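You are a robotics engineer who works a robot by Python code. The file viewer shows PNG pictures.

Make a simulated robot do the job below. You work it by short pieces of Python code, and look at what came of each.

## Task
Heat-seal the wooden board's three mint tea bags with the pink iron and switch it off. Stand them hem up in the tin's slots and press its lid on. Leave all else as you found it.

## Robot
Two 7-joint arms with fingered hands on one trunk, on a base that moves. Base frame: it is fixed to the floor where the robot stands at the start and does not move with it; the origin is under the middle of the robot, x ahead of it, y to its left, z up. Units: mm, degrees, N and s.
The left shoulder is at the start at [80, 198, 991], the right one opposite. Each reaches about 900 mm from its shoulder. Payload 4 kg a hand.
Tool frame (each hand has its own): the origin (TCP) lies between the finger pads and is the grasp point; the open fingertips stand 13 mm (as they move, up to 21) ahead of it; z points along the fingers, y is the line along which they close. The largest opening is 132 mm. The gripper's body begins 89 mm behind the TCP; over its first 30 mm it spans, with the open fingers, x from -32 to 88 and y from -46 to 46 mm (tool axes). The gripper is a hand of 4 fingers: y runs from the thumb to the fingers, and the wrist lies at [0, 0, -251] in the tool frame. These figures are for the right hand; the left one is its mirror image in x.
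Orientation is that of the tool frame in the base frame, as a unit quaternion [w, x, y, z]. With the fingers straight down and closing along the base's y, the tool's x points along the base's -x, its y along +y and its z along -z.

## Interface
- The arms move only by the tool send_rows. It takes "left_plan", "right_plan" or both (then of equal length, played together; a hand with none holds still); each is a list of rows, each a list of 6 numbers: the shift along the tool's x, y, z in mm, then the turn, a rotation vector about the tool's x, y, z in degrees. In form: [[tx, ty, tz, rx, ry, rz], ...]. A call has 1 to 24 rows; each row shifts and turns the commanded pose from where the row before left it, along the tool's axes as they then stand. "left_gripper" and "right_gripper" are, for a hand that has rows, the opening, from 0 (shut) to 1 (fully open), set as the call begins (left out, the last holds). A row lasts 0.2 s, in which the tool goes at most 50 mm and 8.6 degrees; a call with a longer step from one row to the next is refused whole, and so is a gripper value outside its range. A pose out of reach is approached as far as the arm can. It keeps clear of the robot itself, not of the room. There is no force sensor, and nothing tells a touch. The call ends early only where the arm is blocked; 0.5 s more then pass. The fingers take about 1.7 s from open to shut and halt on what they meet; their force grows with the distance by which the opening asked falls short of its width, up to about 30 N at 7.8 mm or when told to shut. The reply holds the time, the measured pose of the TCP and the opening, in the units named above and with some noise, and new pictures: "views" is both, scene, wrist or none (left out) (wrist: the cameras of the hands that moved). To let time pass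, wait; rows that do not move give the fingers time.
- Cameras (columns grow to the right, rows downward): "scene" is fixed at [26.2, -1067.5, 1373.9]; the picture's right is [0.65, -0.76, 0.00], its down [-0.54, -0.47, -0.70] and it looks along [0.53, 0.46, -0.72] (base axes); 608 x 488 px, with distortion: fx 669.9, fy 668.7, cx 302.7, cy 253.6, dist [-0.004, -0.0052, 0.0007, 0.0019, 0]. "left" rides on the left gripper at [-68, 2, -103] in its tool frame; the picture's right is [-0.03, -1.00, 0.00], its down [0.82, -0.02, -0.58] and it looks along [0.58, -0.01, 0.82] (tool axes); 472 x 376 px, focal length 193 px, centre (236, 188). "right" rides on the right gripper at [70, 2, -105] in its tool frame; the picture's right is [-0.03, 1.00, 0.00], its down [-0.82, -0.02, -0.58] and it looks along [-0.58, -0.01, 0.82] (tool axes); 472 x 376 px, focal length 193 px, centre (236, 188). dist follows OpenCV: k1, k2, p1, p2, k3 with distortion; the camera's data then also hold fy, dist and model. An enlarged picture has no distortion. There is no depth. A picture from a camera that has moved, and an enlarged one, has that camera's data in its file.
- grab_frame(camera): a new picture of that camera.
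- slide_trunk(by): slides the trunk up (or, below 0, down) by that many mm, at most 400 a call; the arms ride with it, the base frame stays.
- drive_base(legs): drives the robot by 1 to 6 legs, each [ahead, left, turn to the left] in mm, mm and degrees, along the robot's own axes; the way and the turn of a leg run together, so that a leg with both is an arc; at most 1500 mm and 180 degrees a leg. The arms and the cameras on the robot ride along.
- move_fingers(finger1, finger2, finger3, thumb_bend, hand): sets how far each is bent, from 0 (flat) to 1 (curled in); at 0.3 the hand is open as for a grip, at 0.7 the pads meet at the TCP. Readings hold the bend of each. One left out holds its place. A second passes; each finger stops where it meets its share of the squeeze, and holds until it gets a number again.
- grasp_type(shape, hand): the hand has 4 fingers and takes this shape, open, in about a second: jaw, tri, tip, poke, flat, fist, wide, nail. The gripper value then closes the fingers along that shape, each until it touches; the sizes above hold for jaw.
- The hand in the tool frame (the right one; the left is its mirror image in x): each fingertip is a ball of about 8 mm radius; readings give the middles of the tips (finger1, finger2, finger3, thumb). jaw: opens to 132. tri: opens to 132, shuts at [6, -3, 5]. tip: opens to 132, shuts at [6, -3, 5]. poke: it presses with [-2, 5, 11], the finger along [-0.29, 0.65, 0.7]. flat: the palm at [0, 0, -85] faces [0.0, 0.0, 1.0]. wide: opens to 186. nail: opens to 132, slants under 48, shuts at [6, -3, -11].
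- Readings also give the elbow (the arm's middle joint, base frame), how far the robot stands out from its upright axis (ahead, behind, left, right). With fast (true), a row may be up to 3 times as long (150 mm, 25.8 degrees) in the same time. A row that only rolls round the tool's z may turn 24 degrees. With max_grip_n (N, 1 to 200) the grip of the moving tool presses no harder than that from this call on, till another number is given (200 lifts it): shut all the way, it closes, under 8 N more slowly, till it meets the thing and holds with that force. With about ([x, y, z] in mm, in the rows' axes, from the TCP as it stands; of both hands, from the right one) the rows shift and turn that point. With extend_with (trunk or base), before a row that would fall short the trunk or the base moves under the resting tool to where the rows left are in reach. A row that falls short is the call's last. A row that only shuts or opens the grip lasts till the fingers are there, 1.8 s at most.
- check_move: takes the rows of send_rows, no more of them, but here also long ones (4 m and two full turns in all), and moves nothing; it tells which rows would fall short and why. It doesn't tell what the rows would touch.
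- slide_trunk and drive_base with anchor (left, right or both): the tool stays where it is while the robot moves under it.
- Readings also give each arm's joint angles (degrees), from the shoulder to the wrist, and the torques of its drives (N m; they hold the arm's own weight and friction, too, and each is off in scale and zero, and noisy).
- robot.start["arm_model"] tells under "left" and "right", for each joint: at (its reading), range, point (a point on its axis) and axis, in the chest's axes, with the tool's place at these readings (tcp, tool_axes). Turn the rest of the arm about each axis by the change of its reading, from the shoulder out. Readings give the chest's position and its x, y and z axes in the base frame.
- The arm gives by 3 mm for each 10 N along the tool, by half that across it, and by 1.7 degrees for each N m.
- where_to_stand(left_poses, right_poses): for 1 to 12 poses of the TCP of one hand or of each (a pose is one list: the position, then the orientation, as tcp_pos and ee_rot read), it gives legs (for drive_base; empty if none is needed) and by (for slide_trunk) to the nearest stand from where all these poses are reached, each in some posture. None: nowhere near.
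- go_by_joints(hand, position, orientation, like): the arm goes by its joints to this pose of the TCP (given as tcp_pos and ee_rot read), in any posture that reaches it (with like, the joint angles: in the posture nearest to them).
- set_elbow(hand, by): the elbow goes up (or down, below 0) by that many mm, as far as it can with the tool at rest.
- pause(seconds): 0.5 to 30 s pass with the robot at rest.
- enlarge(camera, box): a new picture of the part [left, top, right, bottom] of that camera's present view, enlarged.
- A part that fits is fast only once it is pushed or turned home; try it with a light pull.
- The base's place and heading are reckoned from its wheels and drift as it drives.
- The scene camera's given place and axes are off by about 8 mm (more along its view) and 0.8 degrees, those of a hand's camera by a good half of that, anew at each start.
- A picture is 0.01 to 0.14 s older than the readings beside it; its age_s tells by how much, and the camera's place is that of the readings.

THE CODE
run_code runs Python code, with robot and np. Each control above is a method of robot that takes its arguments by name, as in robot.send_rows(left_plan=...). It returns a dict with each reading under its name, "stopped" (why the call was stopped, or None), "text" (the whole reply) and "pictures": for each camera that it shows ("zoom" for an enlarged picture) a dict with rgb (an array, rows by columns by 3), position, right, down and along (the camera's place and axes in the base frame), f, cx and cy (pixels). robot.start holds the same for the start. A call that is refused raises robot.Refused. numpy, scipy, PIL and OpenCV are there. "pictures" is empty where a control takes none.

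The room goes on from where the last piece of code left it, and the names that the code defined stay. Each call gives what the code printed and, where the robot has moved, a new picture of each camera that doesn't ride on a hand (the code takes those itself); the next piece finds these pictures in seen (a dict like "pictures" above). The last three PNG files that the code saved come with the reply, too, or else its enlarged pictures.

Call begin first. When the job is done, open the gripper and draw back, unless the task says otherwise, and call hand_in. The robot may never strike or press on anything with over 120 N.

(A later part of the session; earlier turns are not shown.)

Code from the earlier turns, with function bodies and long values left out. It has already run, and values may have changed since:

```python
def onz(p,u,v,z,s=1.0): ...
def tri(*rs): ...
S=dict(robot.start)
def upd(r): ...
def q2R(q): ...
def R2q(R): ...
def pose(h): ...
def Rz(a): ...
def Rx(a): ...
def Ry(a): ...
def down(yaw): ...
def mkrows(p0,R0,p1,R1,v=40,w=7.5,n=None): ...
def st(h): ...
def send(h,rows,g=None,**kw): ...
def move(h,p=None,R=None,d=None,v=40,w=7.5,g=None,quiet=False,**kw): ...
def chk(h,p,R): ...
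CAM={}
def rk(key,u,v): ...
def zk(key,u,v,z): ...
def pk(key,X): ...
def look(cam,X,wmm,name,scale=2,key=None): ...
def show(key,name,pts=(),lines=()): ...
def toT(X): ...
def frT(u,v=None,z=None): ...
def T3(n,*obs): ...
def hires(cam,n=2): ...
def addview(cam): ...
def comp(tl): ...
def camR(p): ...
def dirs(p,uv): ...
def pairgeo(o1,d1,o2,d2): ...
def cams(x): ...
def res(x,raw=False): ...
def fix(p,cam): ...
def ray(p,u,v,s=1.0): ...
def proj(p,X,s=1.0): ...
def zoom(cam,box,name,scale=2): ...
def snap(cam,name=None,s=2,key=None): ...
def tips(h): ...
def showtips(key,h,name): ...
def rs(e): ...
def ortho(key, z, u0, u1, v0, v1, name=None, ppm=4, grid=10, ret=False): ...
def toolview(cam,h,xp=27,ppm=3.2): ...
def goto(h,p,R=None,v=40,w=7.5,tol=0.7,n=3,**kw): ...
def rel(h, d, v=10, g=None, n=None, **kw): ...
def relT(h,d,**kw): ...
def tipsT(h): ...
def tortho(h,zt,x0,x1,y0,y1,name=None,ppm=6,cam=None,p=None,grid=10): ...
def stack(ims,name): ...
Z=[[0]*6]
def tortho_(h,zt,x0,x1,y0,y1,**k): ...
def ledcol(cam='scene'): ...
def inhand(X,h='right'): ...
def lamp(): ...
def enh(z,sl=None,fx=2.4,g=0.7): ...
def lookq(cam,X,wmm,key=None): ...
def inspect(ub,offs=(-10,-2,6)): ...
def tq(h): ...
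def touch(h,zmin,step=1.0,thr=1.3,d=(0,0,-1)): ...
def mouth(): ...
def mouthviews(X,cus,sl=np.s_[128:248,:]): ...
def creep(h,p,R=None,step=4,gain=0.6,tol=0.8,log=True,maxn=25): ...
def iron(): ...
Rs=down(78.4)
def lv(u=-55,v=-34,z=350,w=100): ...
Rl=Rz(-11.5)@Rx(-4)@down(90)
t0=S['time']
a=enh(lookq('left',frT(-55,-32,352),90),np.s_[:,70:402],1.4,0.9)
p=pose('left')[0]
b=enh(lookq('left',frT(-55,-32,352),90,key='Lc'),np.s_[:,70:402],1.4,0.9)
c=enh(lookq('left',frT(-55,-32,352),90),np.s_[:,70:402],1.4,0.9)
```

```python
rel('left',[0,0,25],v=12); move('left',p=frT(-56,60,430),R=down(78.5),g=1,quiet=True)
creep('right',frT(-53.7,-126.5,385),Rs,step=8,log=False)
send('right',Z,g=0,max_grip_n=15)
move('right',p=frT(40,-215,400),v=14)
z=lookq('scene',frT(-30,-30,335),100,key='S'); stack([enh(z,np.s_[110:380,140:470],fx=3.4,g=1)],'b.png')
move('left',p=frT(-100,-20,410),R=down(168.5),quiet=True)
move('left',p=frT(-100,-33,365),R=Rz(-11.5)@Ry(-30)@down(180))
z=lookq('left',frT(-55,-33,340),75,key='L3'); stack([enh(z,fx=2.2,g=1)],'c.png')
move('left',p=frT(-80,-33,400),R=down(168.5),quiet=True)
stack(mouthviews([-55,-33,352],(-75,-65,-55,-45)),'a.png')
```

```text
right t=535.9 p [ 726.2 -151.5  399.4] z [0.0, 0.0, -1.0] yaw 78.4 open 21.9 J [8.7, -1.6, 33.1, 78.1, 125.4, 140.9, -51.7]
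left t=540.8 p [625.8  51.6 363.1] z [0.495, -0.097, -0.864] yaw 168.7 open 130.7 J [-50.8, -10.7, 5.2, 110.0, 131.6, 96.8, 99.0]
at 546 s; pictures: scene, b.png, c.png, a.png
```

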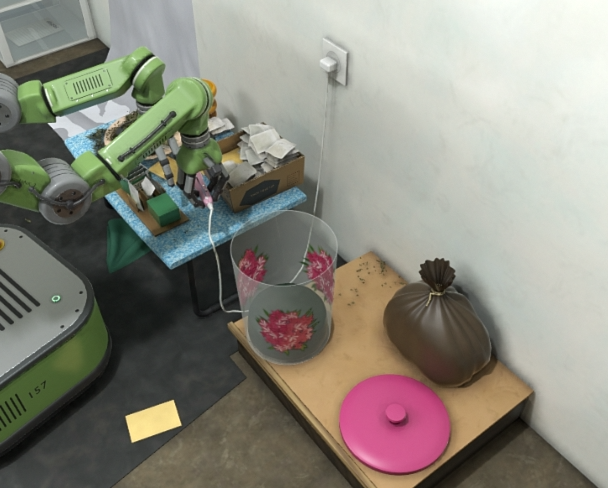

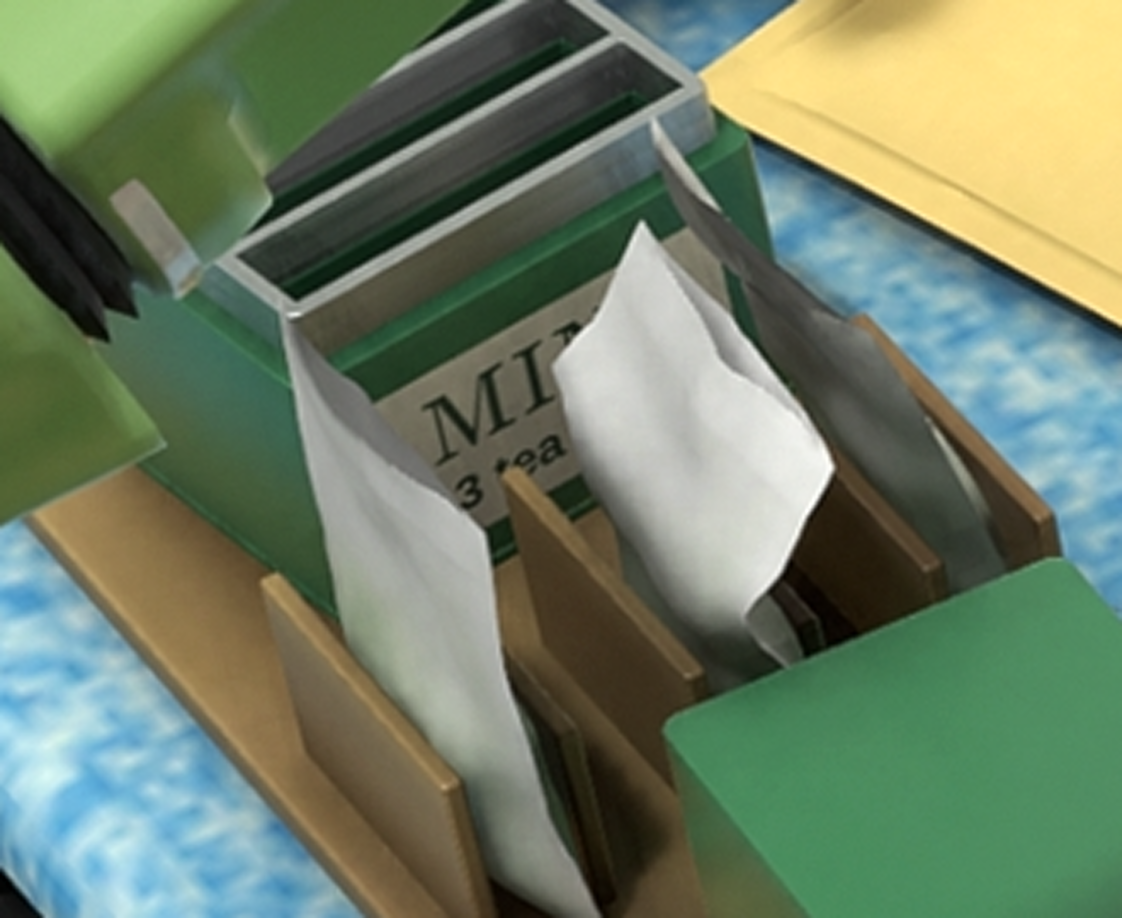

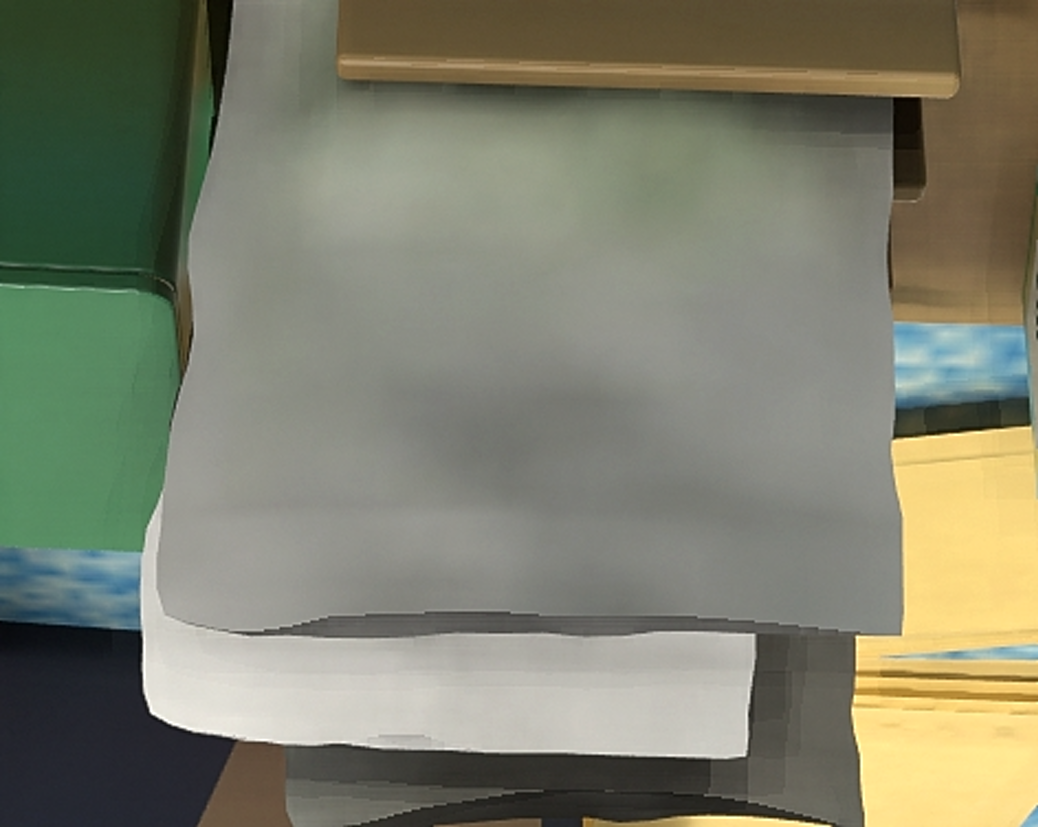

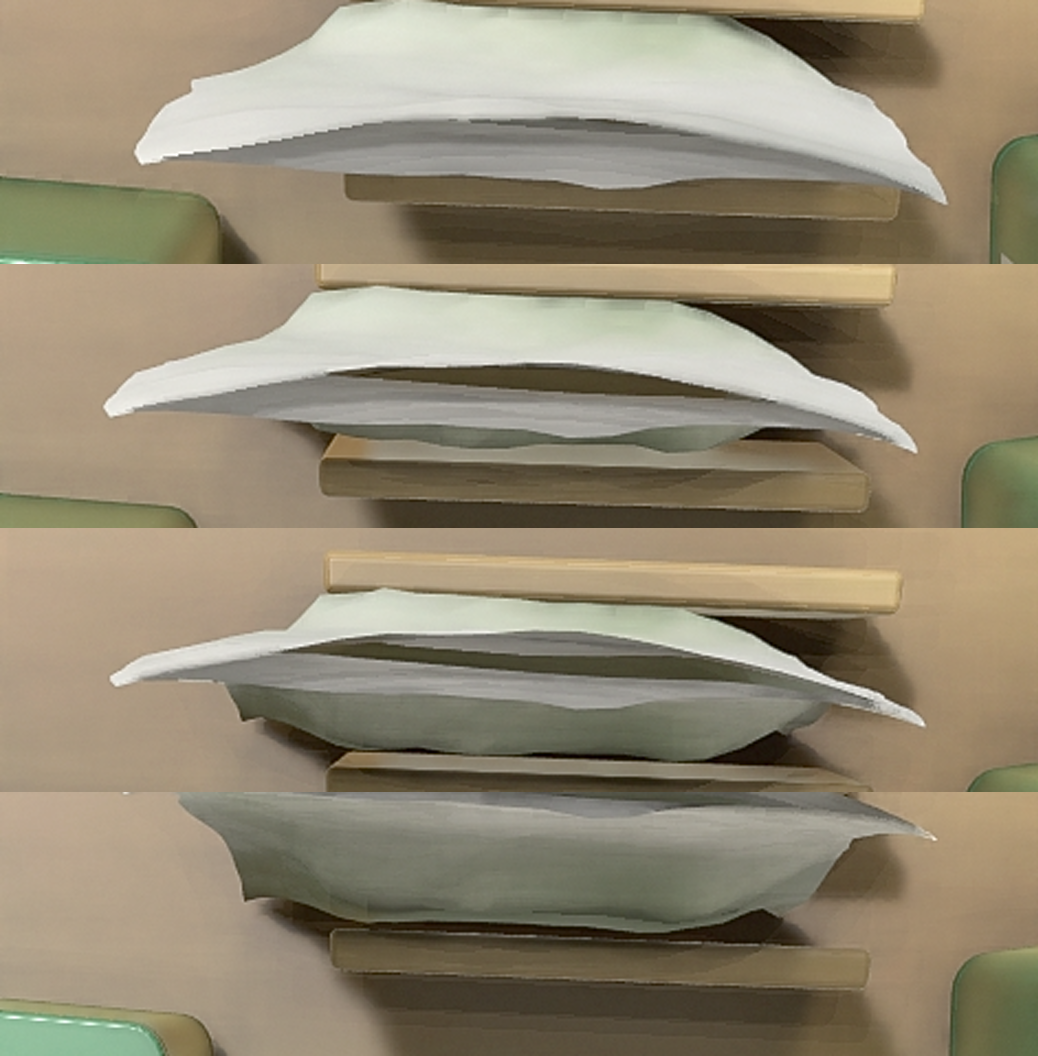

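```python
a=enh(CAM['Lc'],np.s_[0:340,190:280],3.6,0.6); b=enh(CAM['Rc'],np.s_[0:340,205:295],3.6,0.6)
stack([np.hstack([a,b])],'a.png'); show('Lc','b.png')
stack([iron()],'c.png')
```

```text
at 546 s; pictures: a.png, b.png, c.png
```

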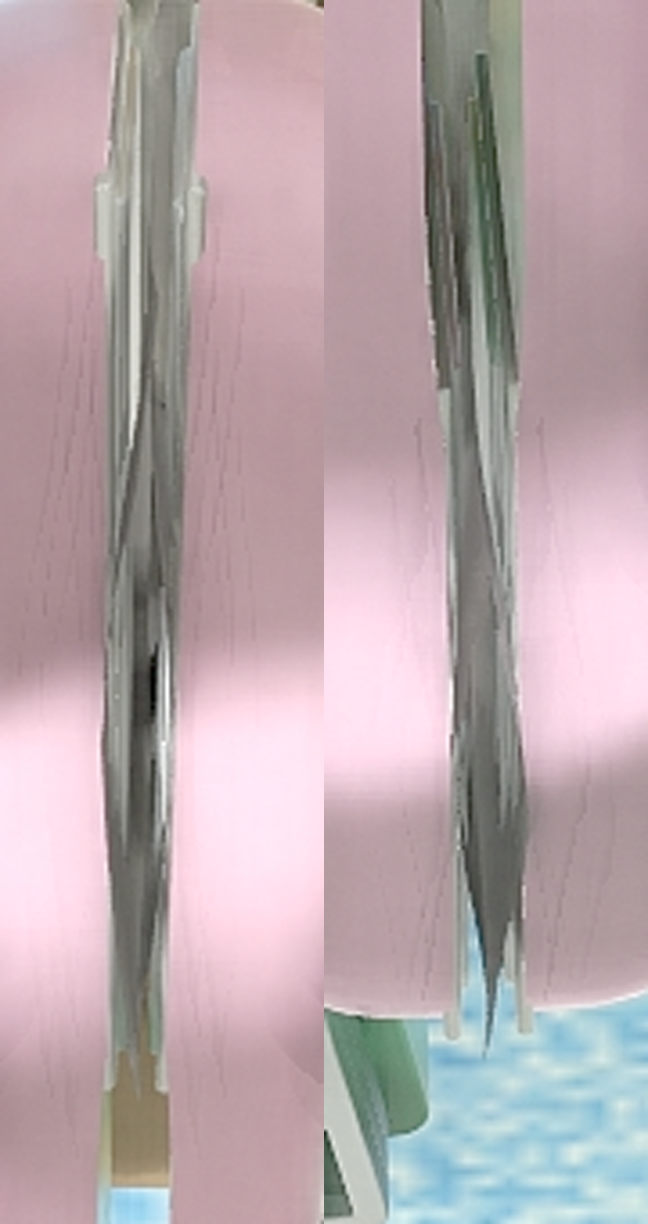

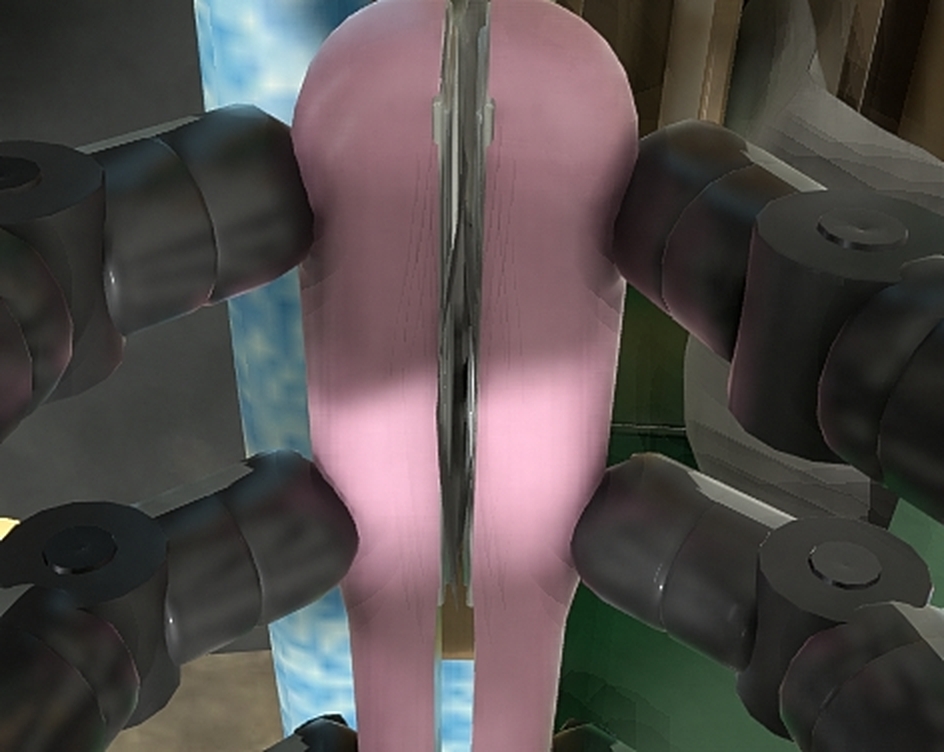

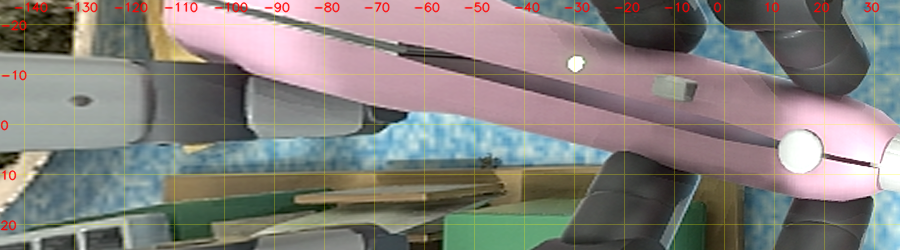

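```python
st('left'); relT('left',[-45,25,10],v=10); move('left',p=frT(-60,60,430),R=down(168.5),quiet=True)
move('left',p=frT(-40,60,430),R=down(78.5),quiet=True)
stack([tortho_('right',-2.5,-145,45,-45,25,ppm=5)],'c.png')
look('left',frT(40,-160,390),260,'a.png',key='L'); look('scene',frT(40,-180,380),300,'b.png',scale=1.6,key='S')
print(S['right_fingertips'])
```

```text
left t=545.5 p [754.8  24.7 385.3] z [0.001, 0.006, -1.0] yaw 168.4 open 130.7 J [-32.8, 30.5, 5.0, 65.3, 135.4, 125.7, 66.6]
[[17.7, 16.6, 5.2], [-17.7, 13.7, 4.0], [-18.1, -16.9, 4.1], [18.2, -14.5, 3.4]]
at 552 s; pictures: scene, c.png, a.png, b.png
```

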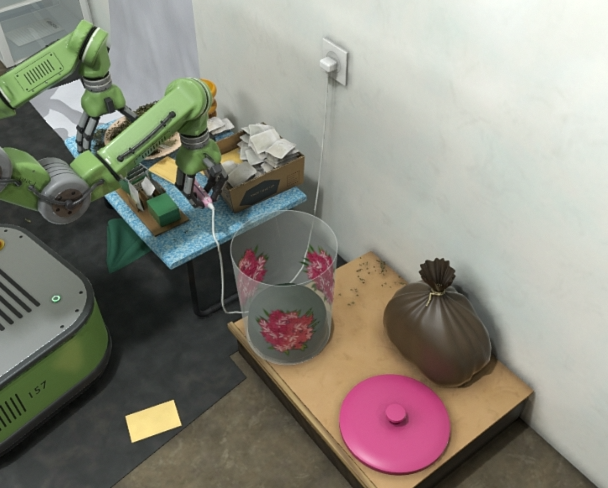

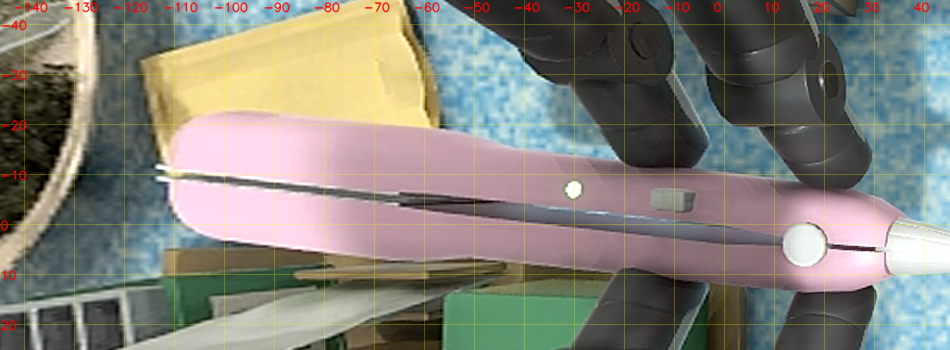

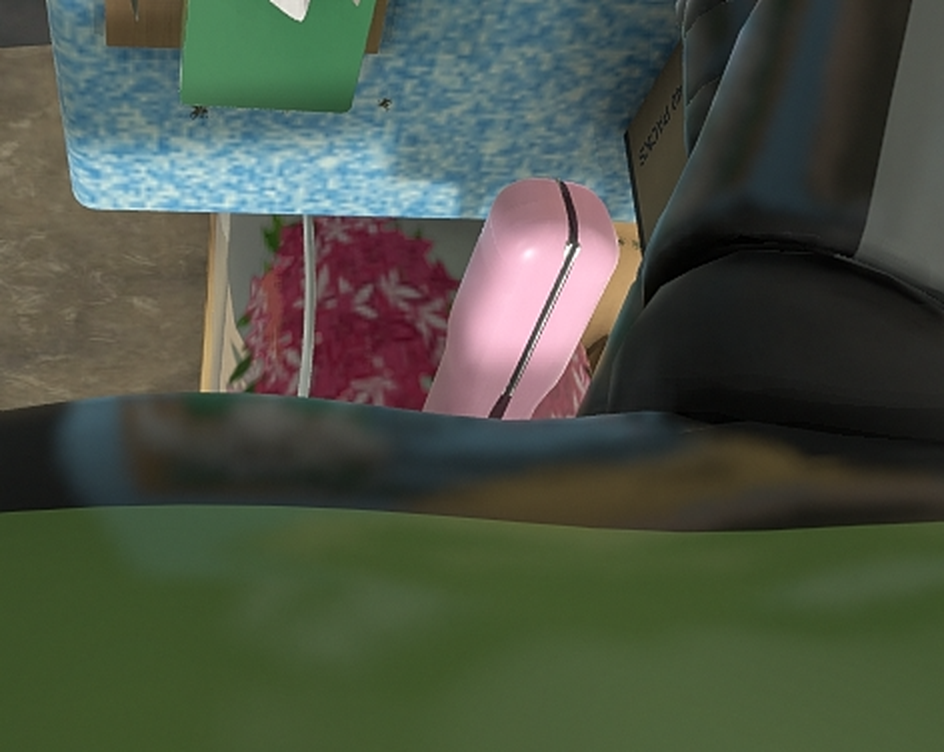

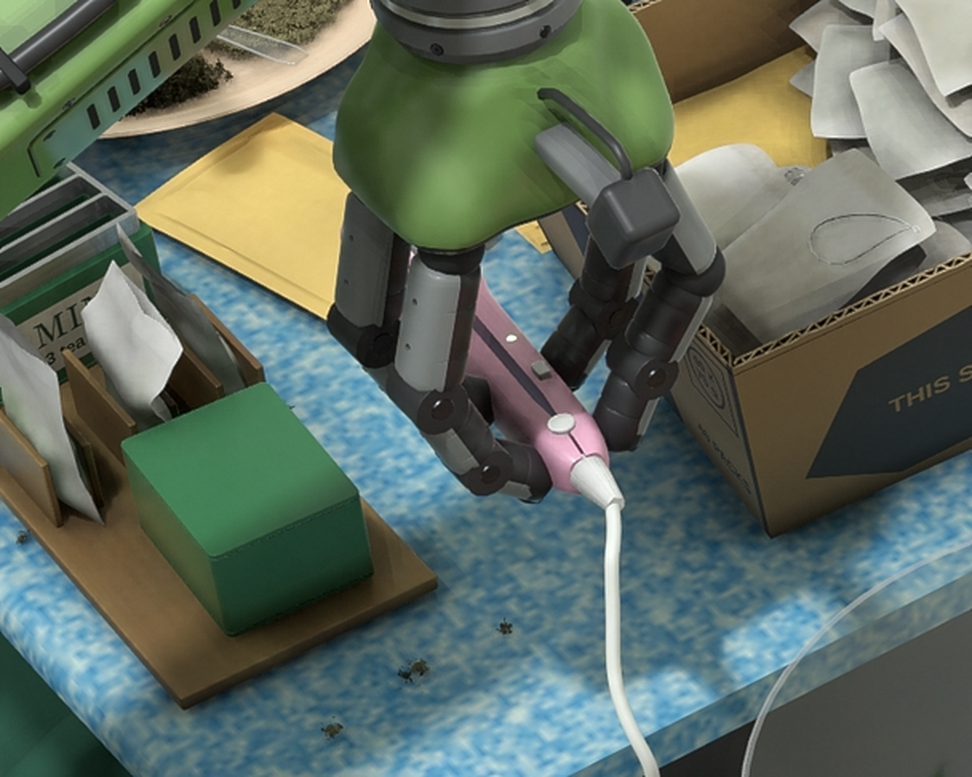

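```python
T3('tip far',('Rc',481,576),('Lc',491,101)); T3('tip near',('Rc',521,574),('Lc',437,101))
T3('rear far',('Rc',476,216),('Lc',471,606)); T3('rear near',('Rc',518,213),('Lc',441,606))
T3('hem L',('Rc',500,588),('Lc',465,190)); T3('hem R',('Rc',484,228),('Lc',457,610))
def setdown(u=47,v=-207,yaw=78.5,z0=322):
    goto('right',frT(u,v,z0+25),down(yaw),v=14,w=3,n=1)
    rel('right',[0,0,-25],v=6)
    touch('right',295.5,step=2,thr=2.0)
setdown(42,-208,84)
print(S['right_fingertips'])
stack([tortho_('right',-2.5,-145,45,-45,25,ppm=5)],'c.png')
look('scene',frT(45,-170,300),240,'b.png',scale=1.6,key='S')
```

```text
tip far [675.6  74.3 354.8] T [-55.2  -1.7 354.8] [0.2, 0.2]
tip near [671.4  75.  354.7] T [-59.4  -1.9 354.7] [0.1, 0.1]
rear far [664.3  16.6 354.1] T [-54.7 -60.5 354.1] [0.1, 0.1]
rear near [660.9  17.1 354. ] T [-58.2 -60.7 354. ] [0.3, 0.3]
hem L [672.6  68.9 359. ] T [-57.   -7.6 359. ] [0.1, 0.1]
hem R [663.3  17.2 355.1] T [-55.8 -60.2 355.1] [0.3, 0.3]
right t=553.8 p [ 731.2 -146.8  345.7] z [0.004, -0.002, -1.0] yaw 84.5 open 20.1 J [7.8, 2.8, 21.6, 78.1, 134.5, 127.8, -47.7]
   err [ 1.5  0.4 -1.3] T [  43.4 -207.3  345.7]
[(np.float64(319.9), np.float64(28.7)), (np.float64(318.8), np.float64(28.5)), (np.float64(316.0), np.float64(28.0)), (np.float64(312.5), np.float64(28.6)), (np.float64(311.8), np.float64(28.8)), (np.float64(310.1), np.float64(28.0)), (np.float64(306.4), np.float64(28.3)), (np.float64(306.5), np.float64(26.3))]
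[[17.7, 15.3, 3.7], [-17.7, 13.7, 4.0], [-18.1, -16.9, 4.1], [18.0, -13.7, 4.4]]
at 560 s; pictures: scene, c.png, b.png
```

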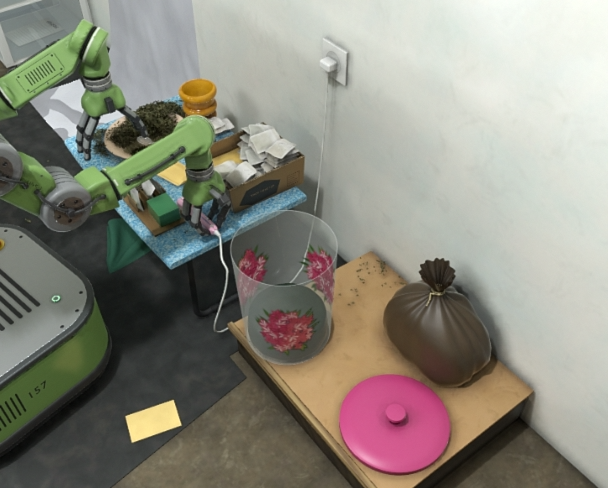

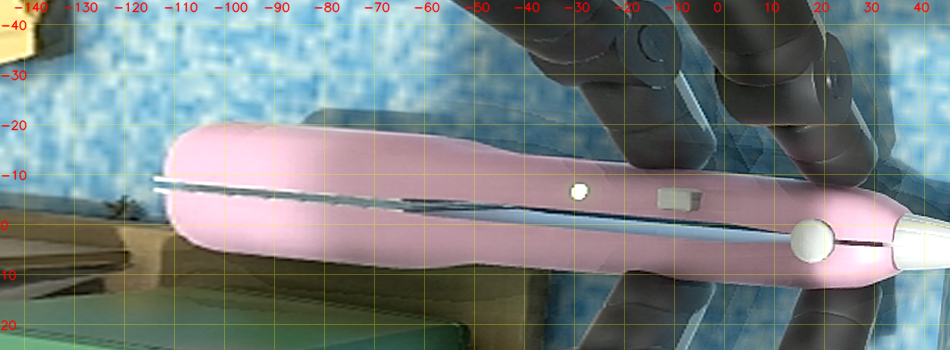

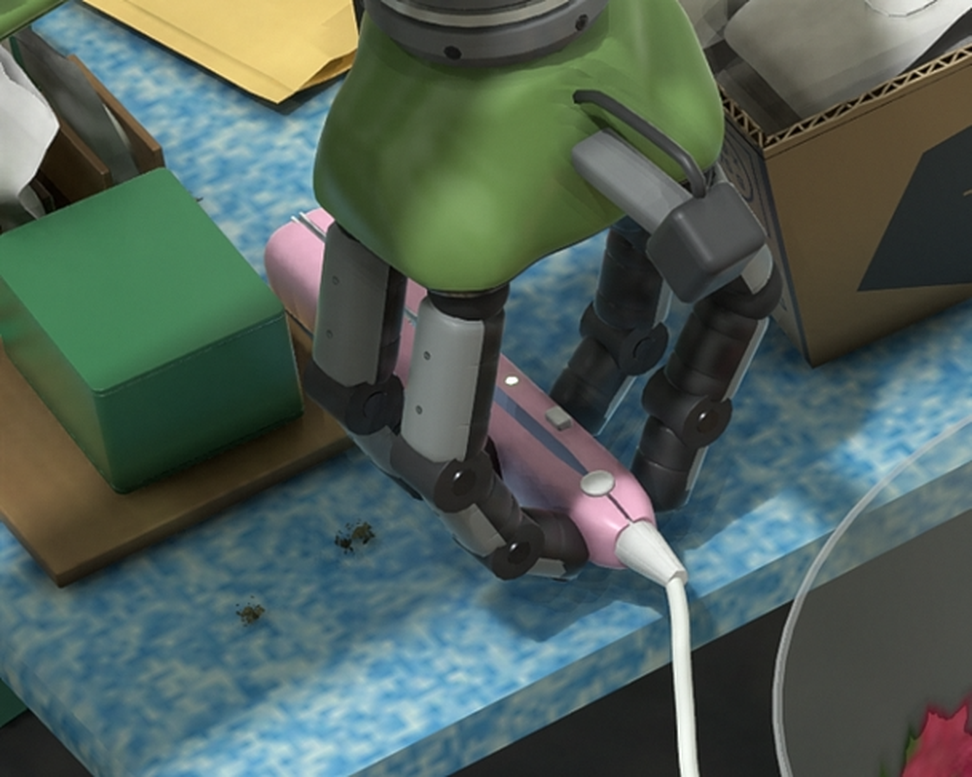

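```python
rel('right',[0,0,2]); move('right',p=frT(47,-208,308),R=down(82),v=3,w=1)
send('right',Z,g=0,max_grip_n=4); 
touch('right',296.5,step=2,thr=2.0)
send('right',Z*2,g=0.3)
rel('right',[0,0,34],v=9)
goto('right',frT(46,-182,332),down(78.5),v=12,n=1,g=0.33)
stack([tortho_('right',pose('right')[0][2]-299,-110,70,-30,30,ppm=5)],'a.png')
```

```text
right t=561.4 p [ 734.5 -148.5  307.8] z [0.0, 0.0, -1.0] yaw 82.3 open 20.2 J [8.0, 5.9, 16.1, 73.9, 140.2, 117.9, -39.9]
[(np.float64(306.0), np.float64(27.5)), (np.float64(303.0), np.float64(27.0)), (np.float64(301.8), np.float64(27.6)), (np.float64(300.2), np.float64(26.5)), (np.float64(298.2), np.float64(26.6)), (np.float64(297.9), np.float64(26.3)), (np.float64(295.8), np.float64(24.6))]
right t=571.9 p [ 738.8 -120.6  333.4] z [0.005, 0.007, -1.0] yaw 78.6 open 42.8 J [4.5, 4.9, 18.9, 76.3, 137.2, 124.0, -36.1]
   err [0.  1.9 1.4] T [  45.6 -180.1  333.4]
at 572 s; pictures: scene, a.png
```

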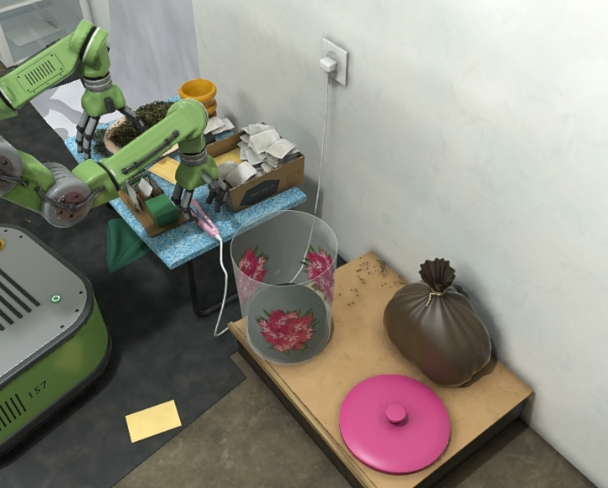

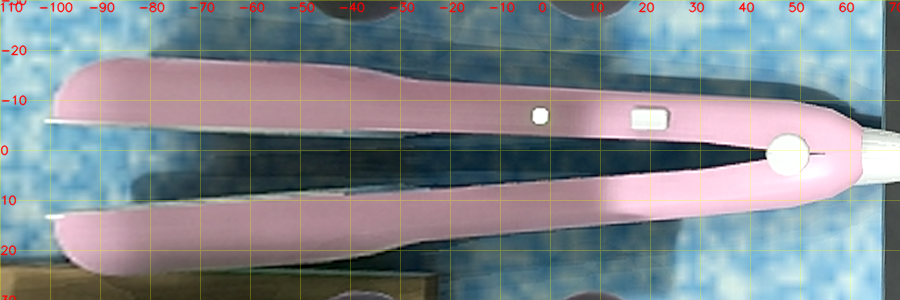

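```python
Rg=down(79.7)
creep('right',frT(44.6,-196.2,318),Rg,step=10,log=False)
creep('right',frT(44.6,-196.2,295.2),Rg,step=7); print(S['right_joint torques'][:4])
send('right',Z*2,g=0,max_grip_n=3); upd(robot.pause(seconds=1.0))
def iron(): return tortho_('right',-2.5,-135,45,-25,25,ppm=5)
ims=[iron()]
send('right',Z,g=0,max_grip_n=15)
rel('right',[0,0,20],v=5); rel('right',[0,0,70],v=14)
move('left',p=frT(-56,50,415),R=down(78.5),quiet=True)
move('right',p=frT(-54,-138,382),R=down(78.5),v=14,w=2); ims.append(iron())
send('right',Z,g=0,max_grip_n=3.6); upd(robot.pause(seconds=1.5)); ims.append(iron())
stack(ims,'a.png')
look('right',frT(-55,-40,370),110,'b.png',key='R')
look('left',frT(-55,-42,365),115,'c.png',key='L')
```

```text
creep right [  43.8 -195.4  295.5] t 577.5 [[0.4, 1.3, 1.1], [0.1, -0.4, 0.0], [-0.8, 0.4, -0.6], [0.1, 0.5, 0.8], [0.5, 0.4, 0.5], [0.4, -1.6, -0.4], [-0.8, 0.8, 0.3]]
[-0.24, 11.8, 9.71, 6.53]
right t=587.0 p [649.7 -58.3 381.6] z [0.003, -0.003, -1.0] yaw 78.6 open 20.4 J [-5.6, -15.3, 31.1, 94.7, 123.8, 142.7, -38.9]
at 589 s; pictures: scene, a.png, b.png, c.png
```

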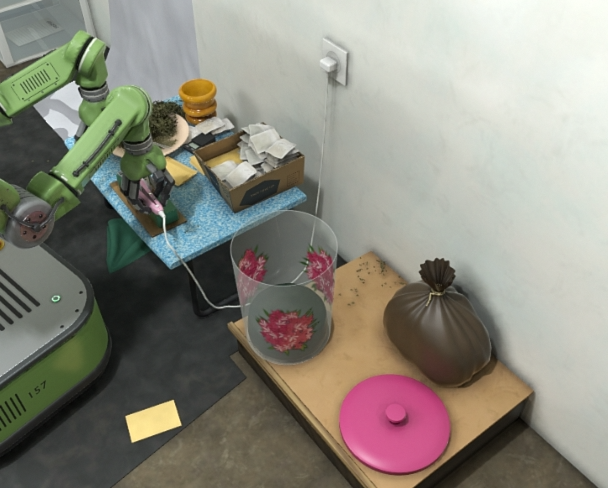

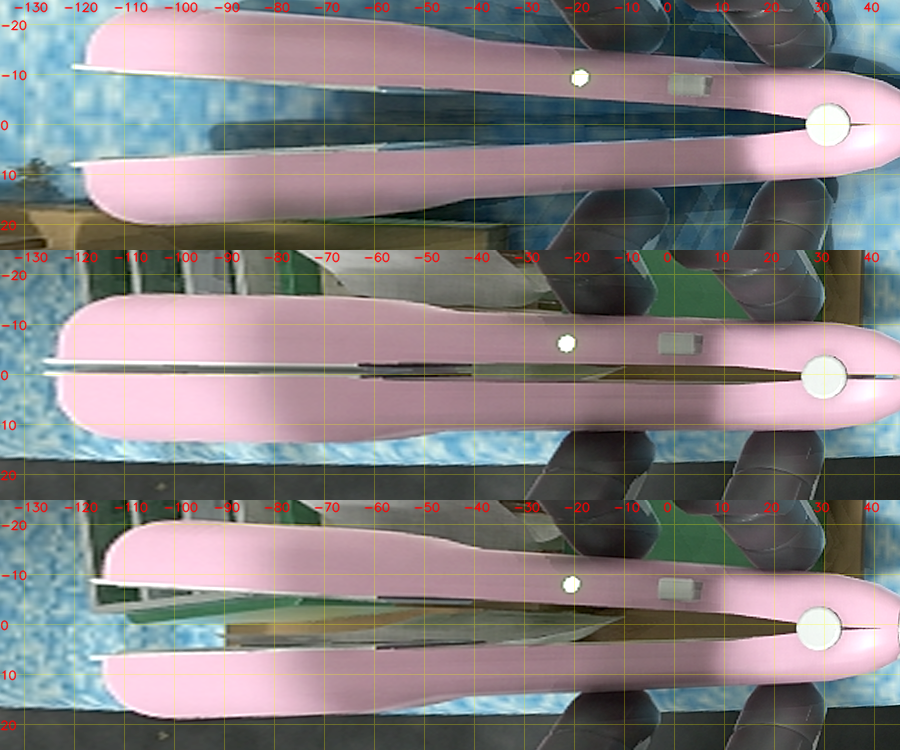

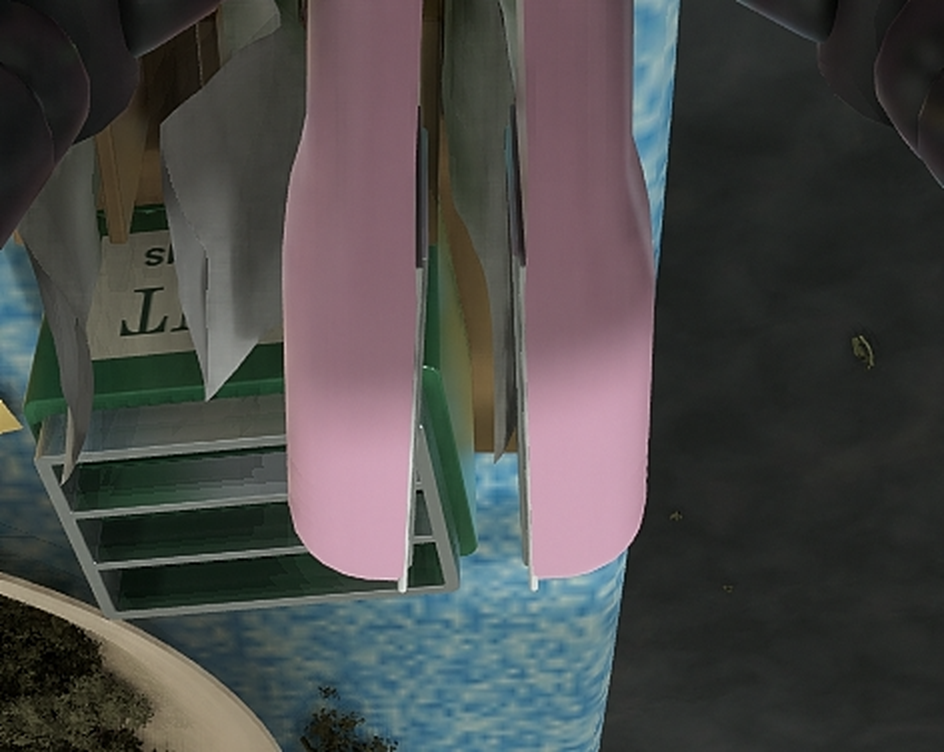

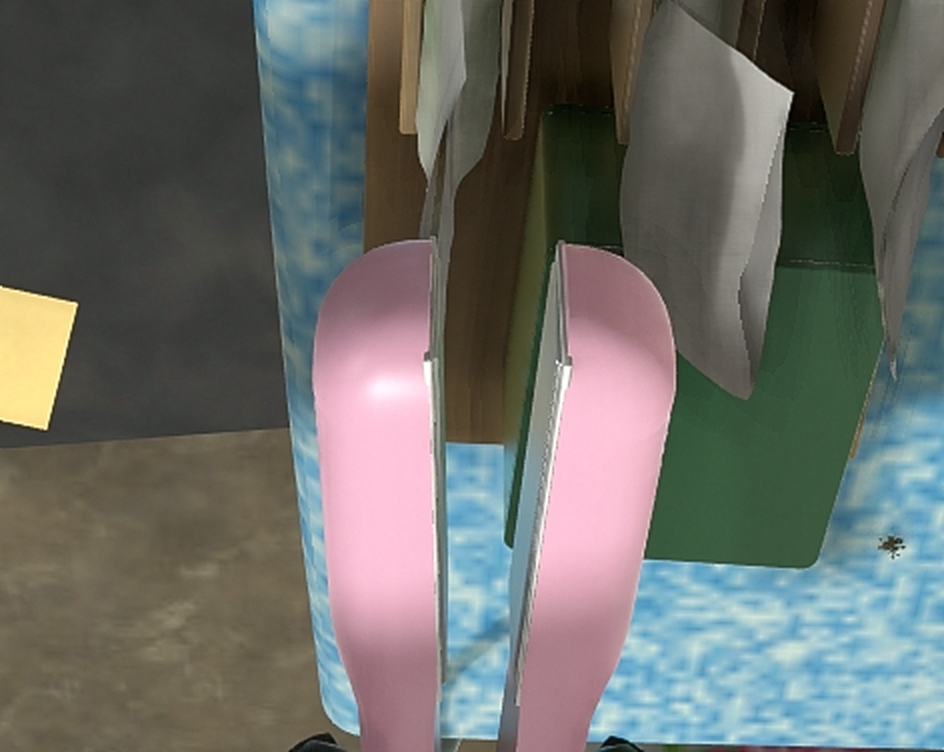

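```python
c=[T3('far tip top',('R',402,590),('L',568,360)),T3('near tip top',('R',534,589),('L',428,357)),T3('far rear',('R',419,268),('L',516,703)),T3('near rear',('R',523,266),('L',438,700))]
for X in c: print(inhand(X))
bl=T3('b1 L',('R',495,463),('L',466,77))
T3('b2 L',('R',208,402),('L',793,93)); T3('b2 R',('R',162,126),('L',748,398)); T3('b3 R',('R',24,236),('L',894,380))
send('right',Z,g=0,max_grip_n=3.3)
creep('right',frT(-59.5,-138,375),down(78.5),step=4)
look('right',frT(-58,-40,365),100,'b.png',key='R')
look('left',frT(-58,-42,362),110,'c.png',key='L')
```

```text
far tip top [681.5  55.  383.5] T [-45.5 -19.5 383.5] [0.1, 0.1]
near tip top [666.5  58.1 383.5] T [-60.8 -19.5 383.5] [0.3, 0.3]
far rear [666.5  -1.9 385.1] T [-48.9 -78.2 385.1] [0.0, 0.0]
near rear [656.8   0.2 385. ] T [-58.8 -78.1 385. ] [0.2, 0.2]
[-116.8   -9.    -2.3]
[-116.9    6.3   -2.4]
[-58.1  -5.5  -3.9]
[-58.2   4.4  -3.8]
b1 L [673.2  74.1 355.6] T [-57.4  -2.4 355.6] [0.3, 0.3]
b2 L [710.6  60.6 349.4] T [-18.1  -8.2 349.4] [0.3, 0.3]
b2 R [700.6   8.7 348.7] T [-17.5 -61.  348.7] [0.1, 0.1]
b3 R [719.6  16.3 355.7] T [ -0.5 -49.8 355.7] [0.1, 0.1]
creep right [ -59.8 -138.2  375.2] t 591.0 [[2.0, -0.3, -0.1], [-0.9, -0.1, -0.5], [-0.3, -0.2, 0.2]]
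at 591 s; pictures: scene, b.png, c.png
```

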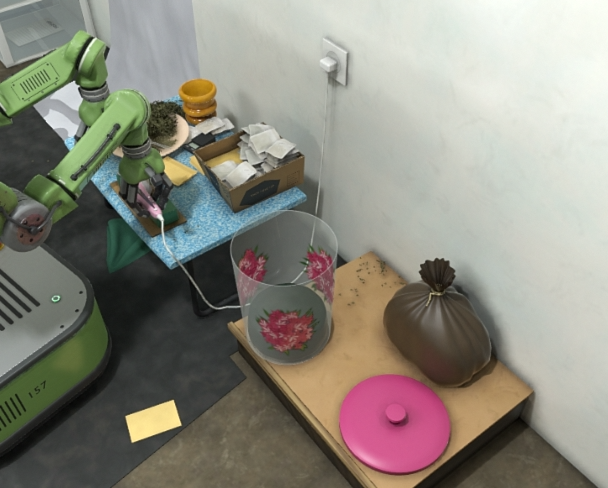

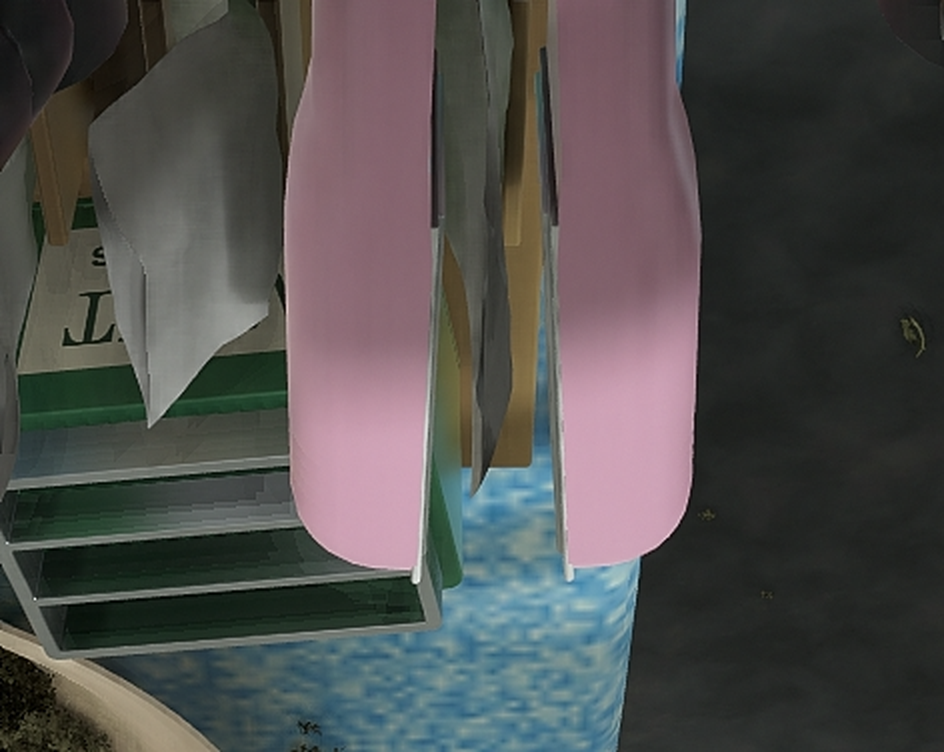

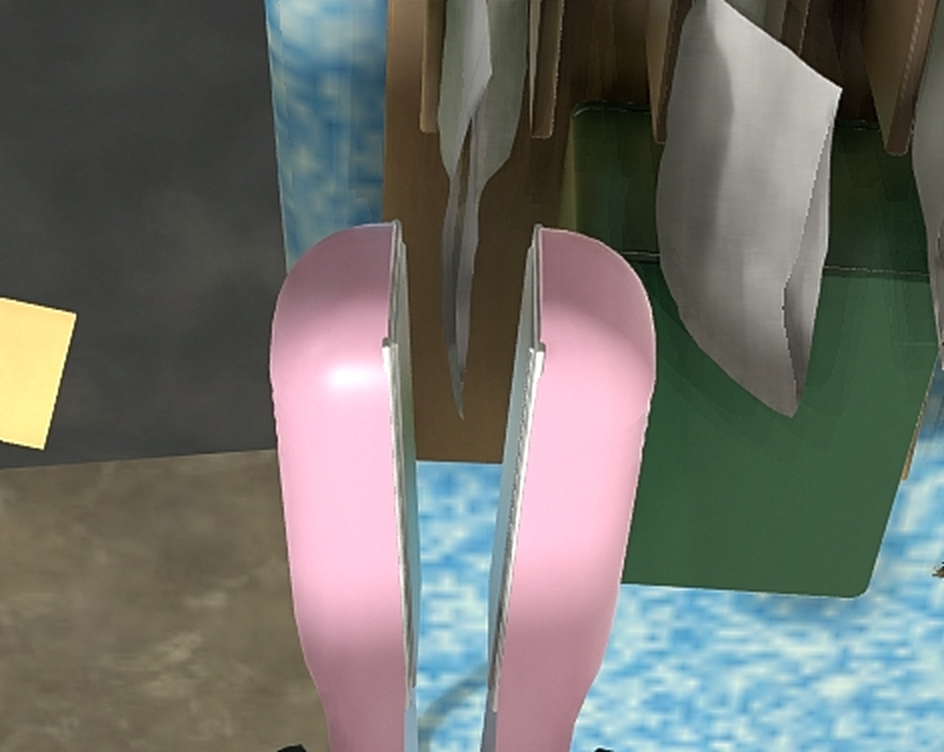

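```python
Rs=down(78.5)
creep('right',frT(-60,-138,353),Rs,step=3.5)
creep('right',frT(-60,-118,353),Rs,step=5)
look('right',frT(-59,-28,355),90,'b.png',key='R'); look('left',frT(-59,-28,355),90,'c.png',key='L')
Rl=Rz(-11.5)@Rx(-5)@down(90)
send('left',Z,g=0.28)
chk('left',frT(-59.5,-29,356),Rl)
```

```text
creep right [ -59.8 -137.8  353.3] t 595.5 [[0.1, -1.2, 1.8], [-0.2, -0.2, -0.6], [0.1, 0.2, -0.2], [0.3, 0.8, -0.1], [0.9, 1.5, 1.8], [-1.3, -0.2, -0.4], [0.4, -0.9, 0.1], [0.2, 0.2, 0.3]]
creep right [ -60.2 -119.1  351.4] t 599.8 [[0.1, -0.8, -1.0], [-0.7, 1.3, -0.9], [0.6, -1.7, 0.0], [-0.7, 1.1, 0.9], [-0.9, -0.5, 0.1], [2.8, 0.6, -0.2], [-0.2, -1.1, -1.6]]
every row is in reach
left fingertips at the last pose, as now bent (base frame): [[645.0, 70.0, 350.0], [638.0, 35.0, 353.0], [685.0, 25.0, 353.0], [694.0, 60.0, 350.0]]
at 602 s; pictures: scene, b.png, c.png
```

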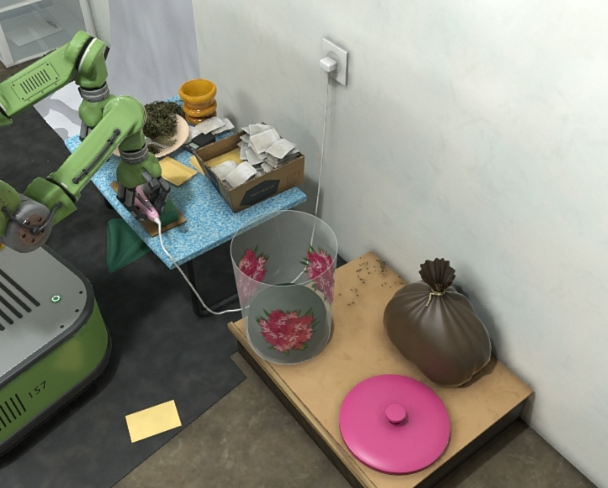

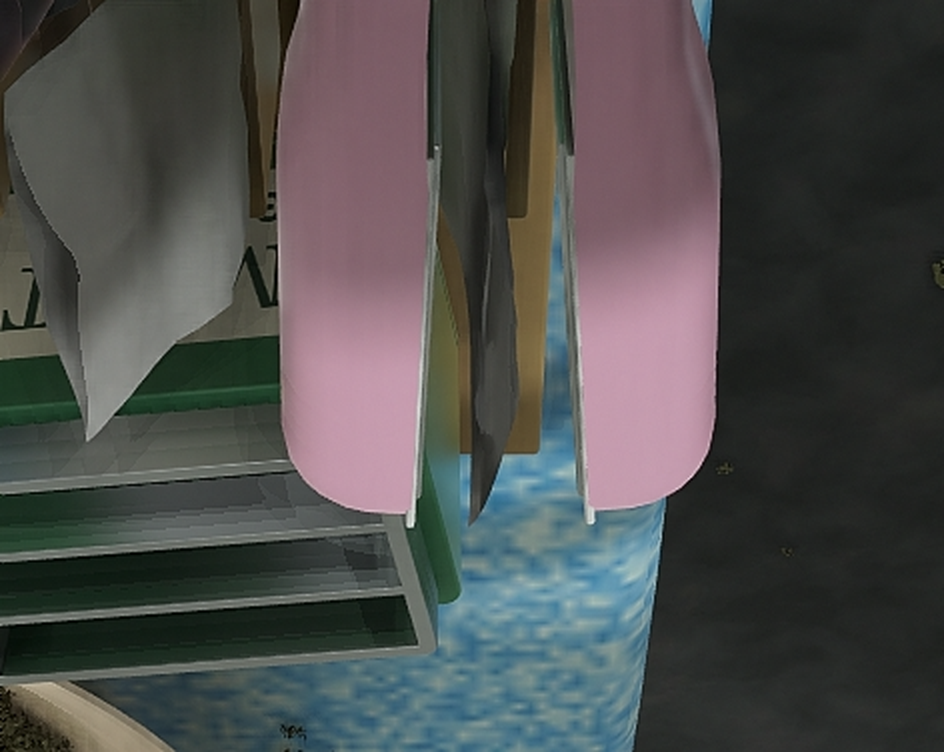

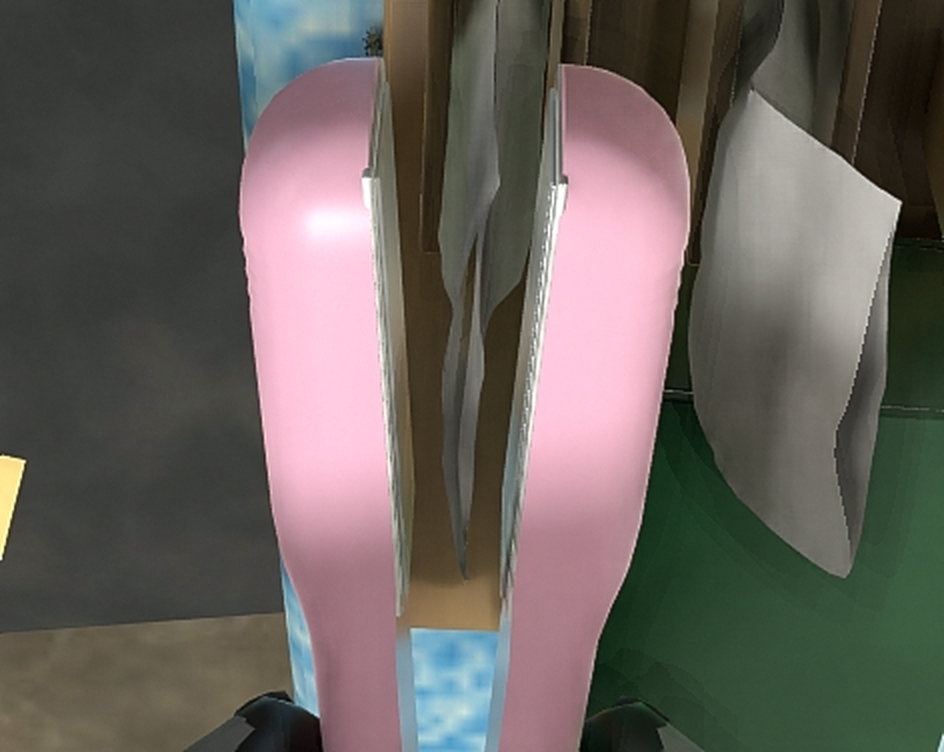

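```python
c=[T3('far tip top',('R',410,526),('L',562,177)),T3('near tip top',('R',590,523),('L',367,172)),T3('far rear',('R',431,159),('L',508,618)),T3('near rear',('R',571,155),('L',400,616))]
bl=T3('b1 L',('R',470,526),('L',499,182)); T3('b1 R',('R',485,195),('L',466,578))
creep('right',frT(-59.8,-117.3,354),Rs,step=2)
move('left',p=frT(-59.5,-15,400),R=Rl,v=15,quiet=True)
creep('left',frT(-59.5,-29,380),Rl,step=7); st('right'); print(toT(pose('right')[0]))
t0=S['time']; send('right',Z,g=0,max_grip_n=200)
a=enh(lookq('left',frT(-59,-28,354),90,key='La'),np.s_[:,70:402],1.4,0.9); lookq('right',frT(-59,-28,354),90,key='Ra')
p=pose('left')[0]; rel('left',frT(-59.7,-29,354.5)-p,v=8); print(toT(pose('left')[0]),S['time']-t0)
send('left',Z,g=0,max_grip_n=200); print(S['time']-t0,S['left_opening'],S['left_fingertips'])
upd(robot.pause(seconds=3.5))
b=enh(lookq('left',frT(-59,-28,354),90,key='Lc'),np.s_[:,70:402],1.4,0.9); lookq('right',frT(-59,-28,354),90,key='Rc')
upd(robot.pause(seconds=0.7))
send('left',Z,g=0.28); print(S['time']-t0)
upd(robot.send_rows(left_plan=[[0,0,-12,0,0,0]]*3)); 
send('right',Z,g=0,max_grip_n=3.3); print(S['time']-t0); upd(robot.pause(seconds=1.0))
c=enh(lookq('left',frT(-59,-28,354),90),np.s_[:,70:402],1.4,0.9)
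stack([np.hstack([a,b,c])],'a.png'); show('Rc','b.png'); show('Lc','c.png')
```

```text
far tip top [679.   73.1 354.5] T [-51.5  -2.2 354.5] [0.2, 0.2]
near tip top [660.8  76.7 354.5] T [-70.1  -2.3 354.5] [0.4, 0.4]
far rear [663.7  16.  355.7] T [-55.2 -61.2 355.7] [0.2, 0.2]
near rear [652.   18.2 355.6] T [-67.1 -61.4 355.6] [0.4, 0.4]
b1 L [673.   73.8 354.9] T [-57.6  -2.7 354.9] [0.4, 0.4]
b1 R [660.2  22.3 355.2] T [-59.8 -55.7 355.2] [0.2, 0.2]
creep right [ -59.5 -117.7  354.3] t 603.2 [[0.4, 0.5, 1.6], [0.3, -0.4, 0.3]]
creep left [-59.4 -28.9 380.2] t 607.1 [[-0.4, 0.2, 1.7], [-0.2, 0.1, 0.7], [0.0, -0.3, -0.5], [0.1, 0.1, 0.2]]
right t=607.1 p [648.2 -38.6 354.3] z [0.004, 0.001, -1.0] yaw 78.6 open 21.1 J [-8.9, -13.4, 25.3, 94.5, 129.8, 134.7, -29.7]
[ -59.5 -117.8  354.3]
[-58.2 -28.8 354.5] 3.3999999999999773
4.2999999999999545 25.7 [[-18.8, 21.2, 4.5], [17.4, 21.9, 4.6], [17.9, -19.5, 4.9], [-18.3, -20.4, 4.7]]
13.0
15.0
at 623 s; pictures: scene, a.png, b.png, c.png
```

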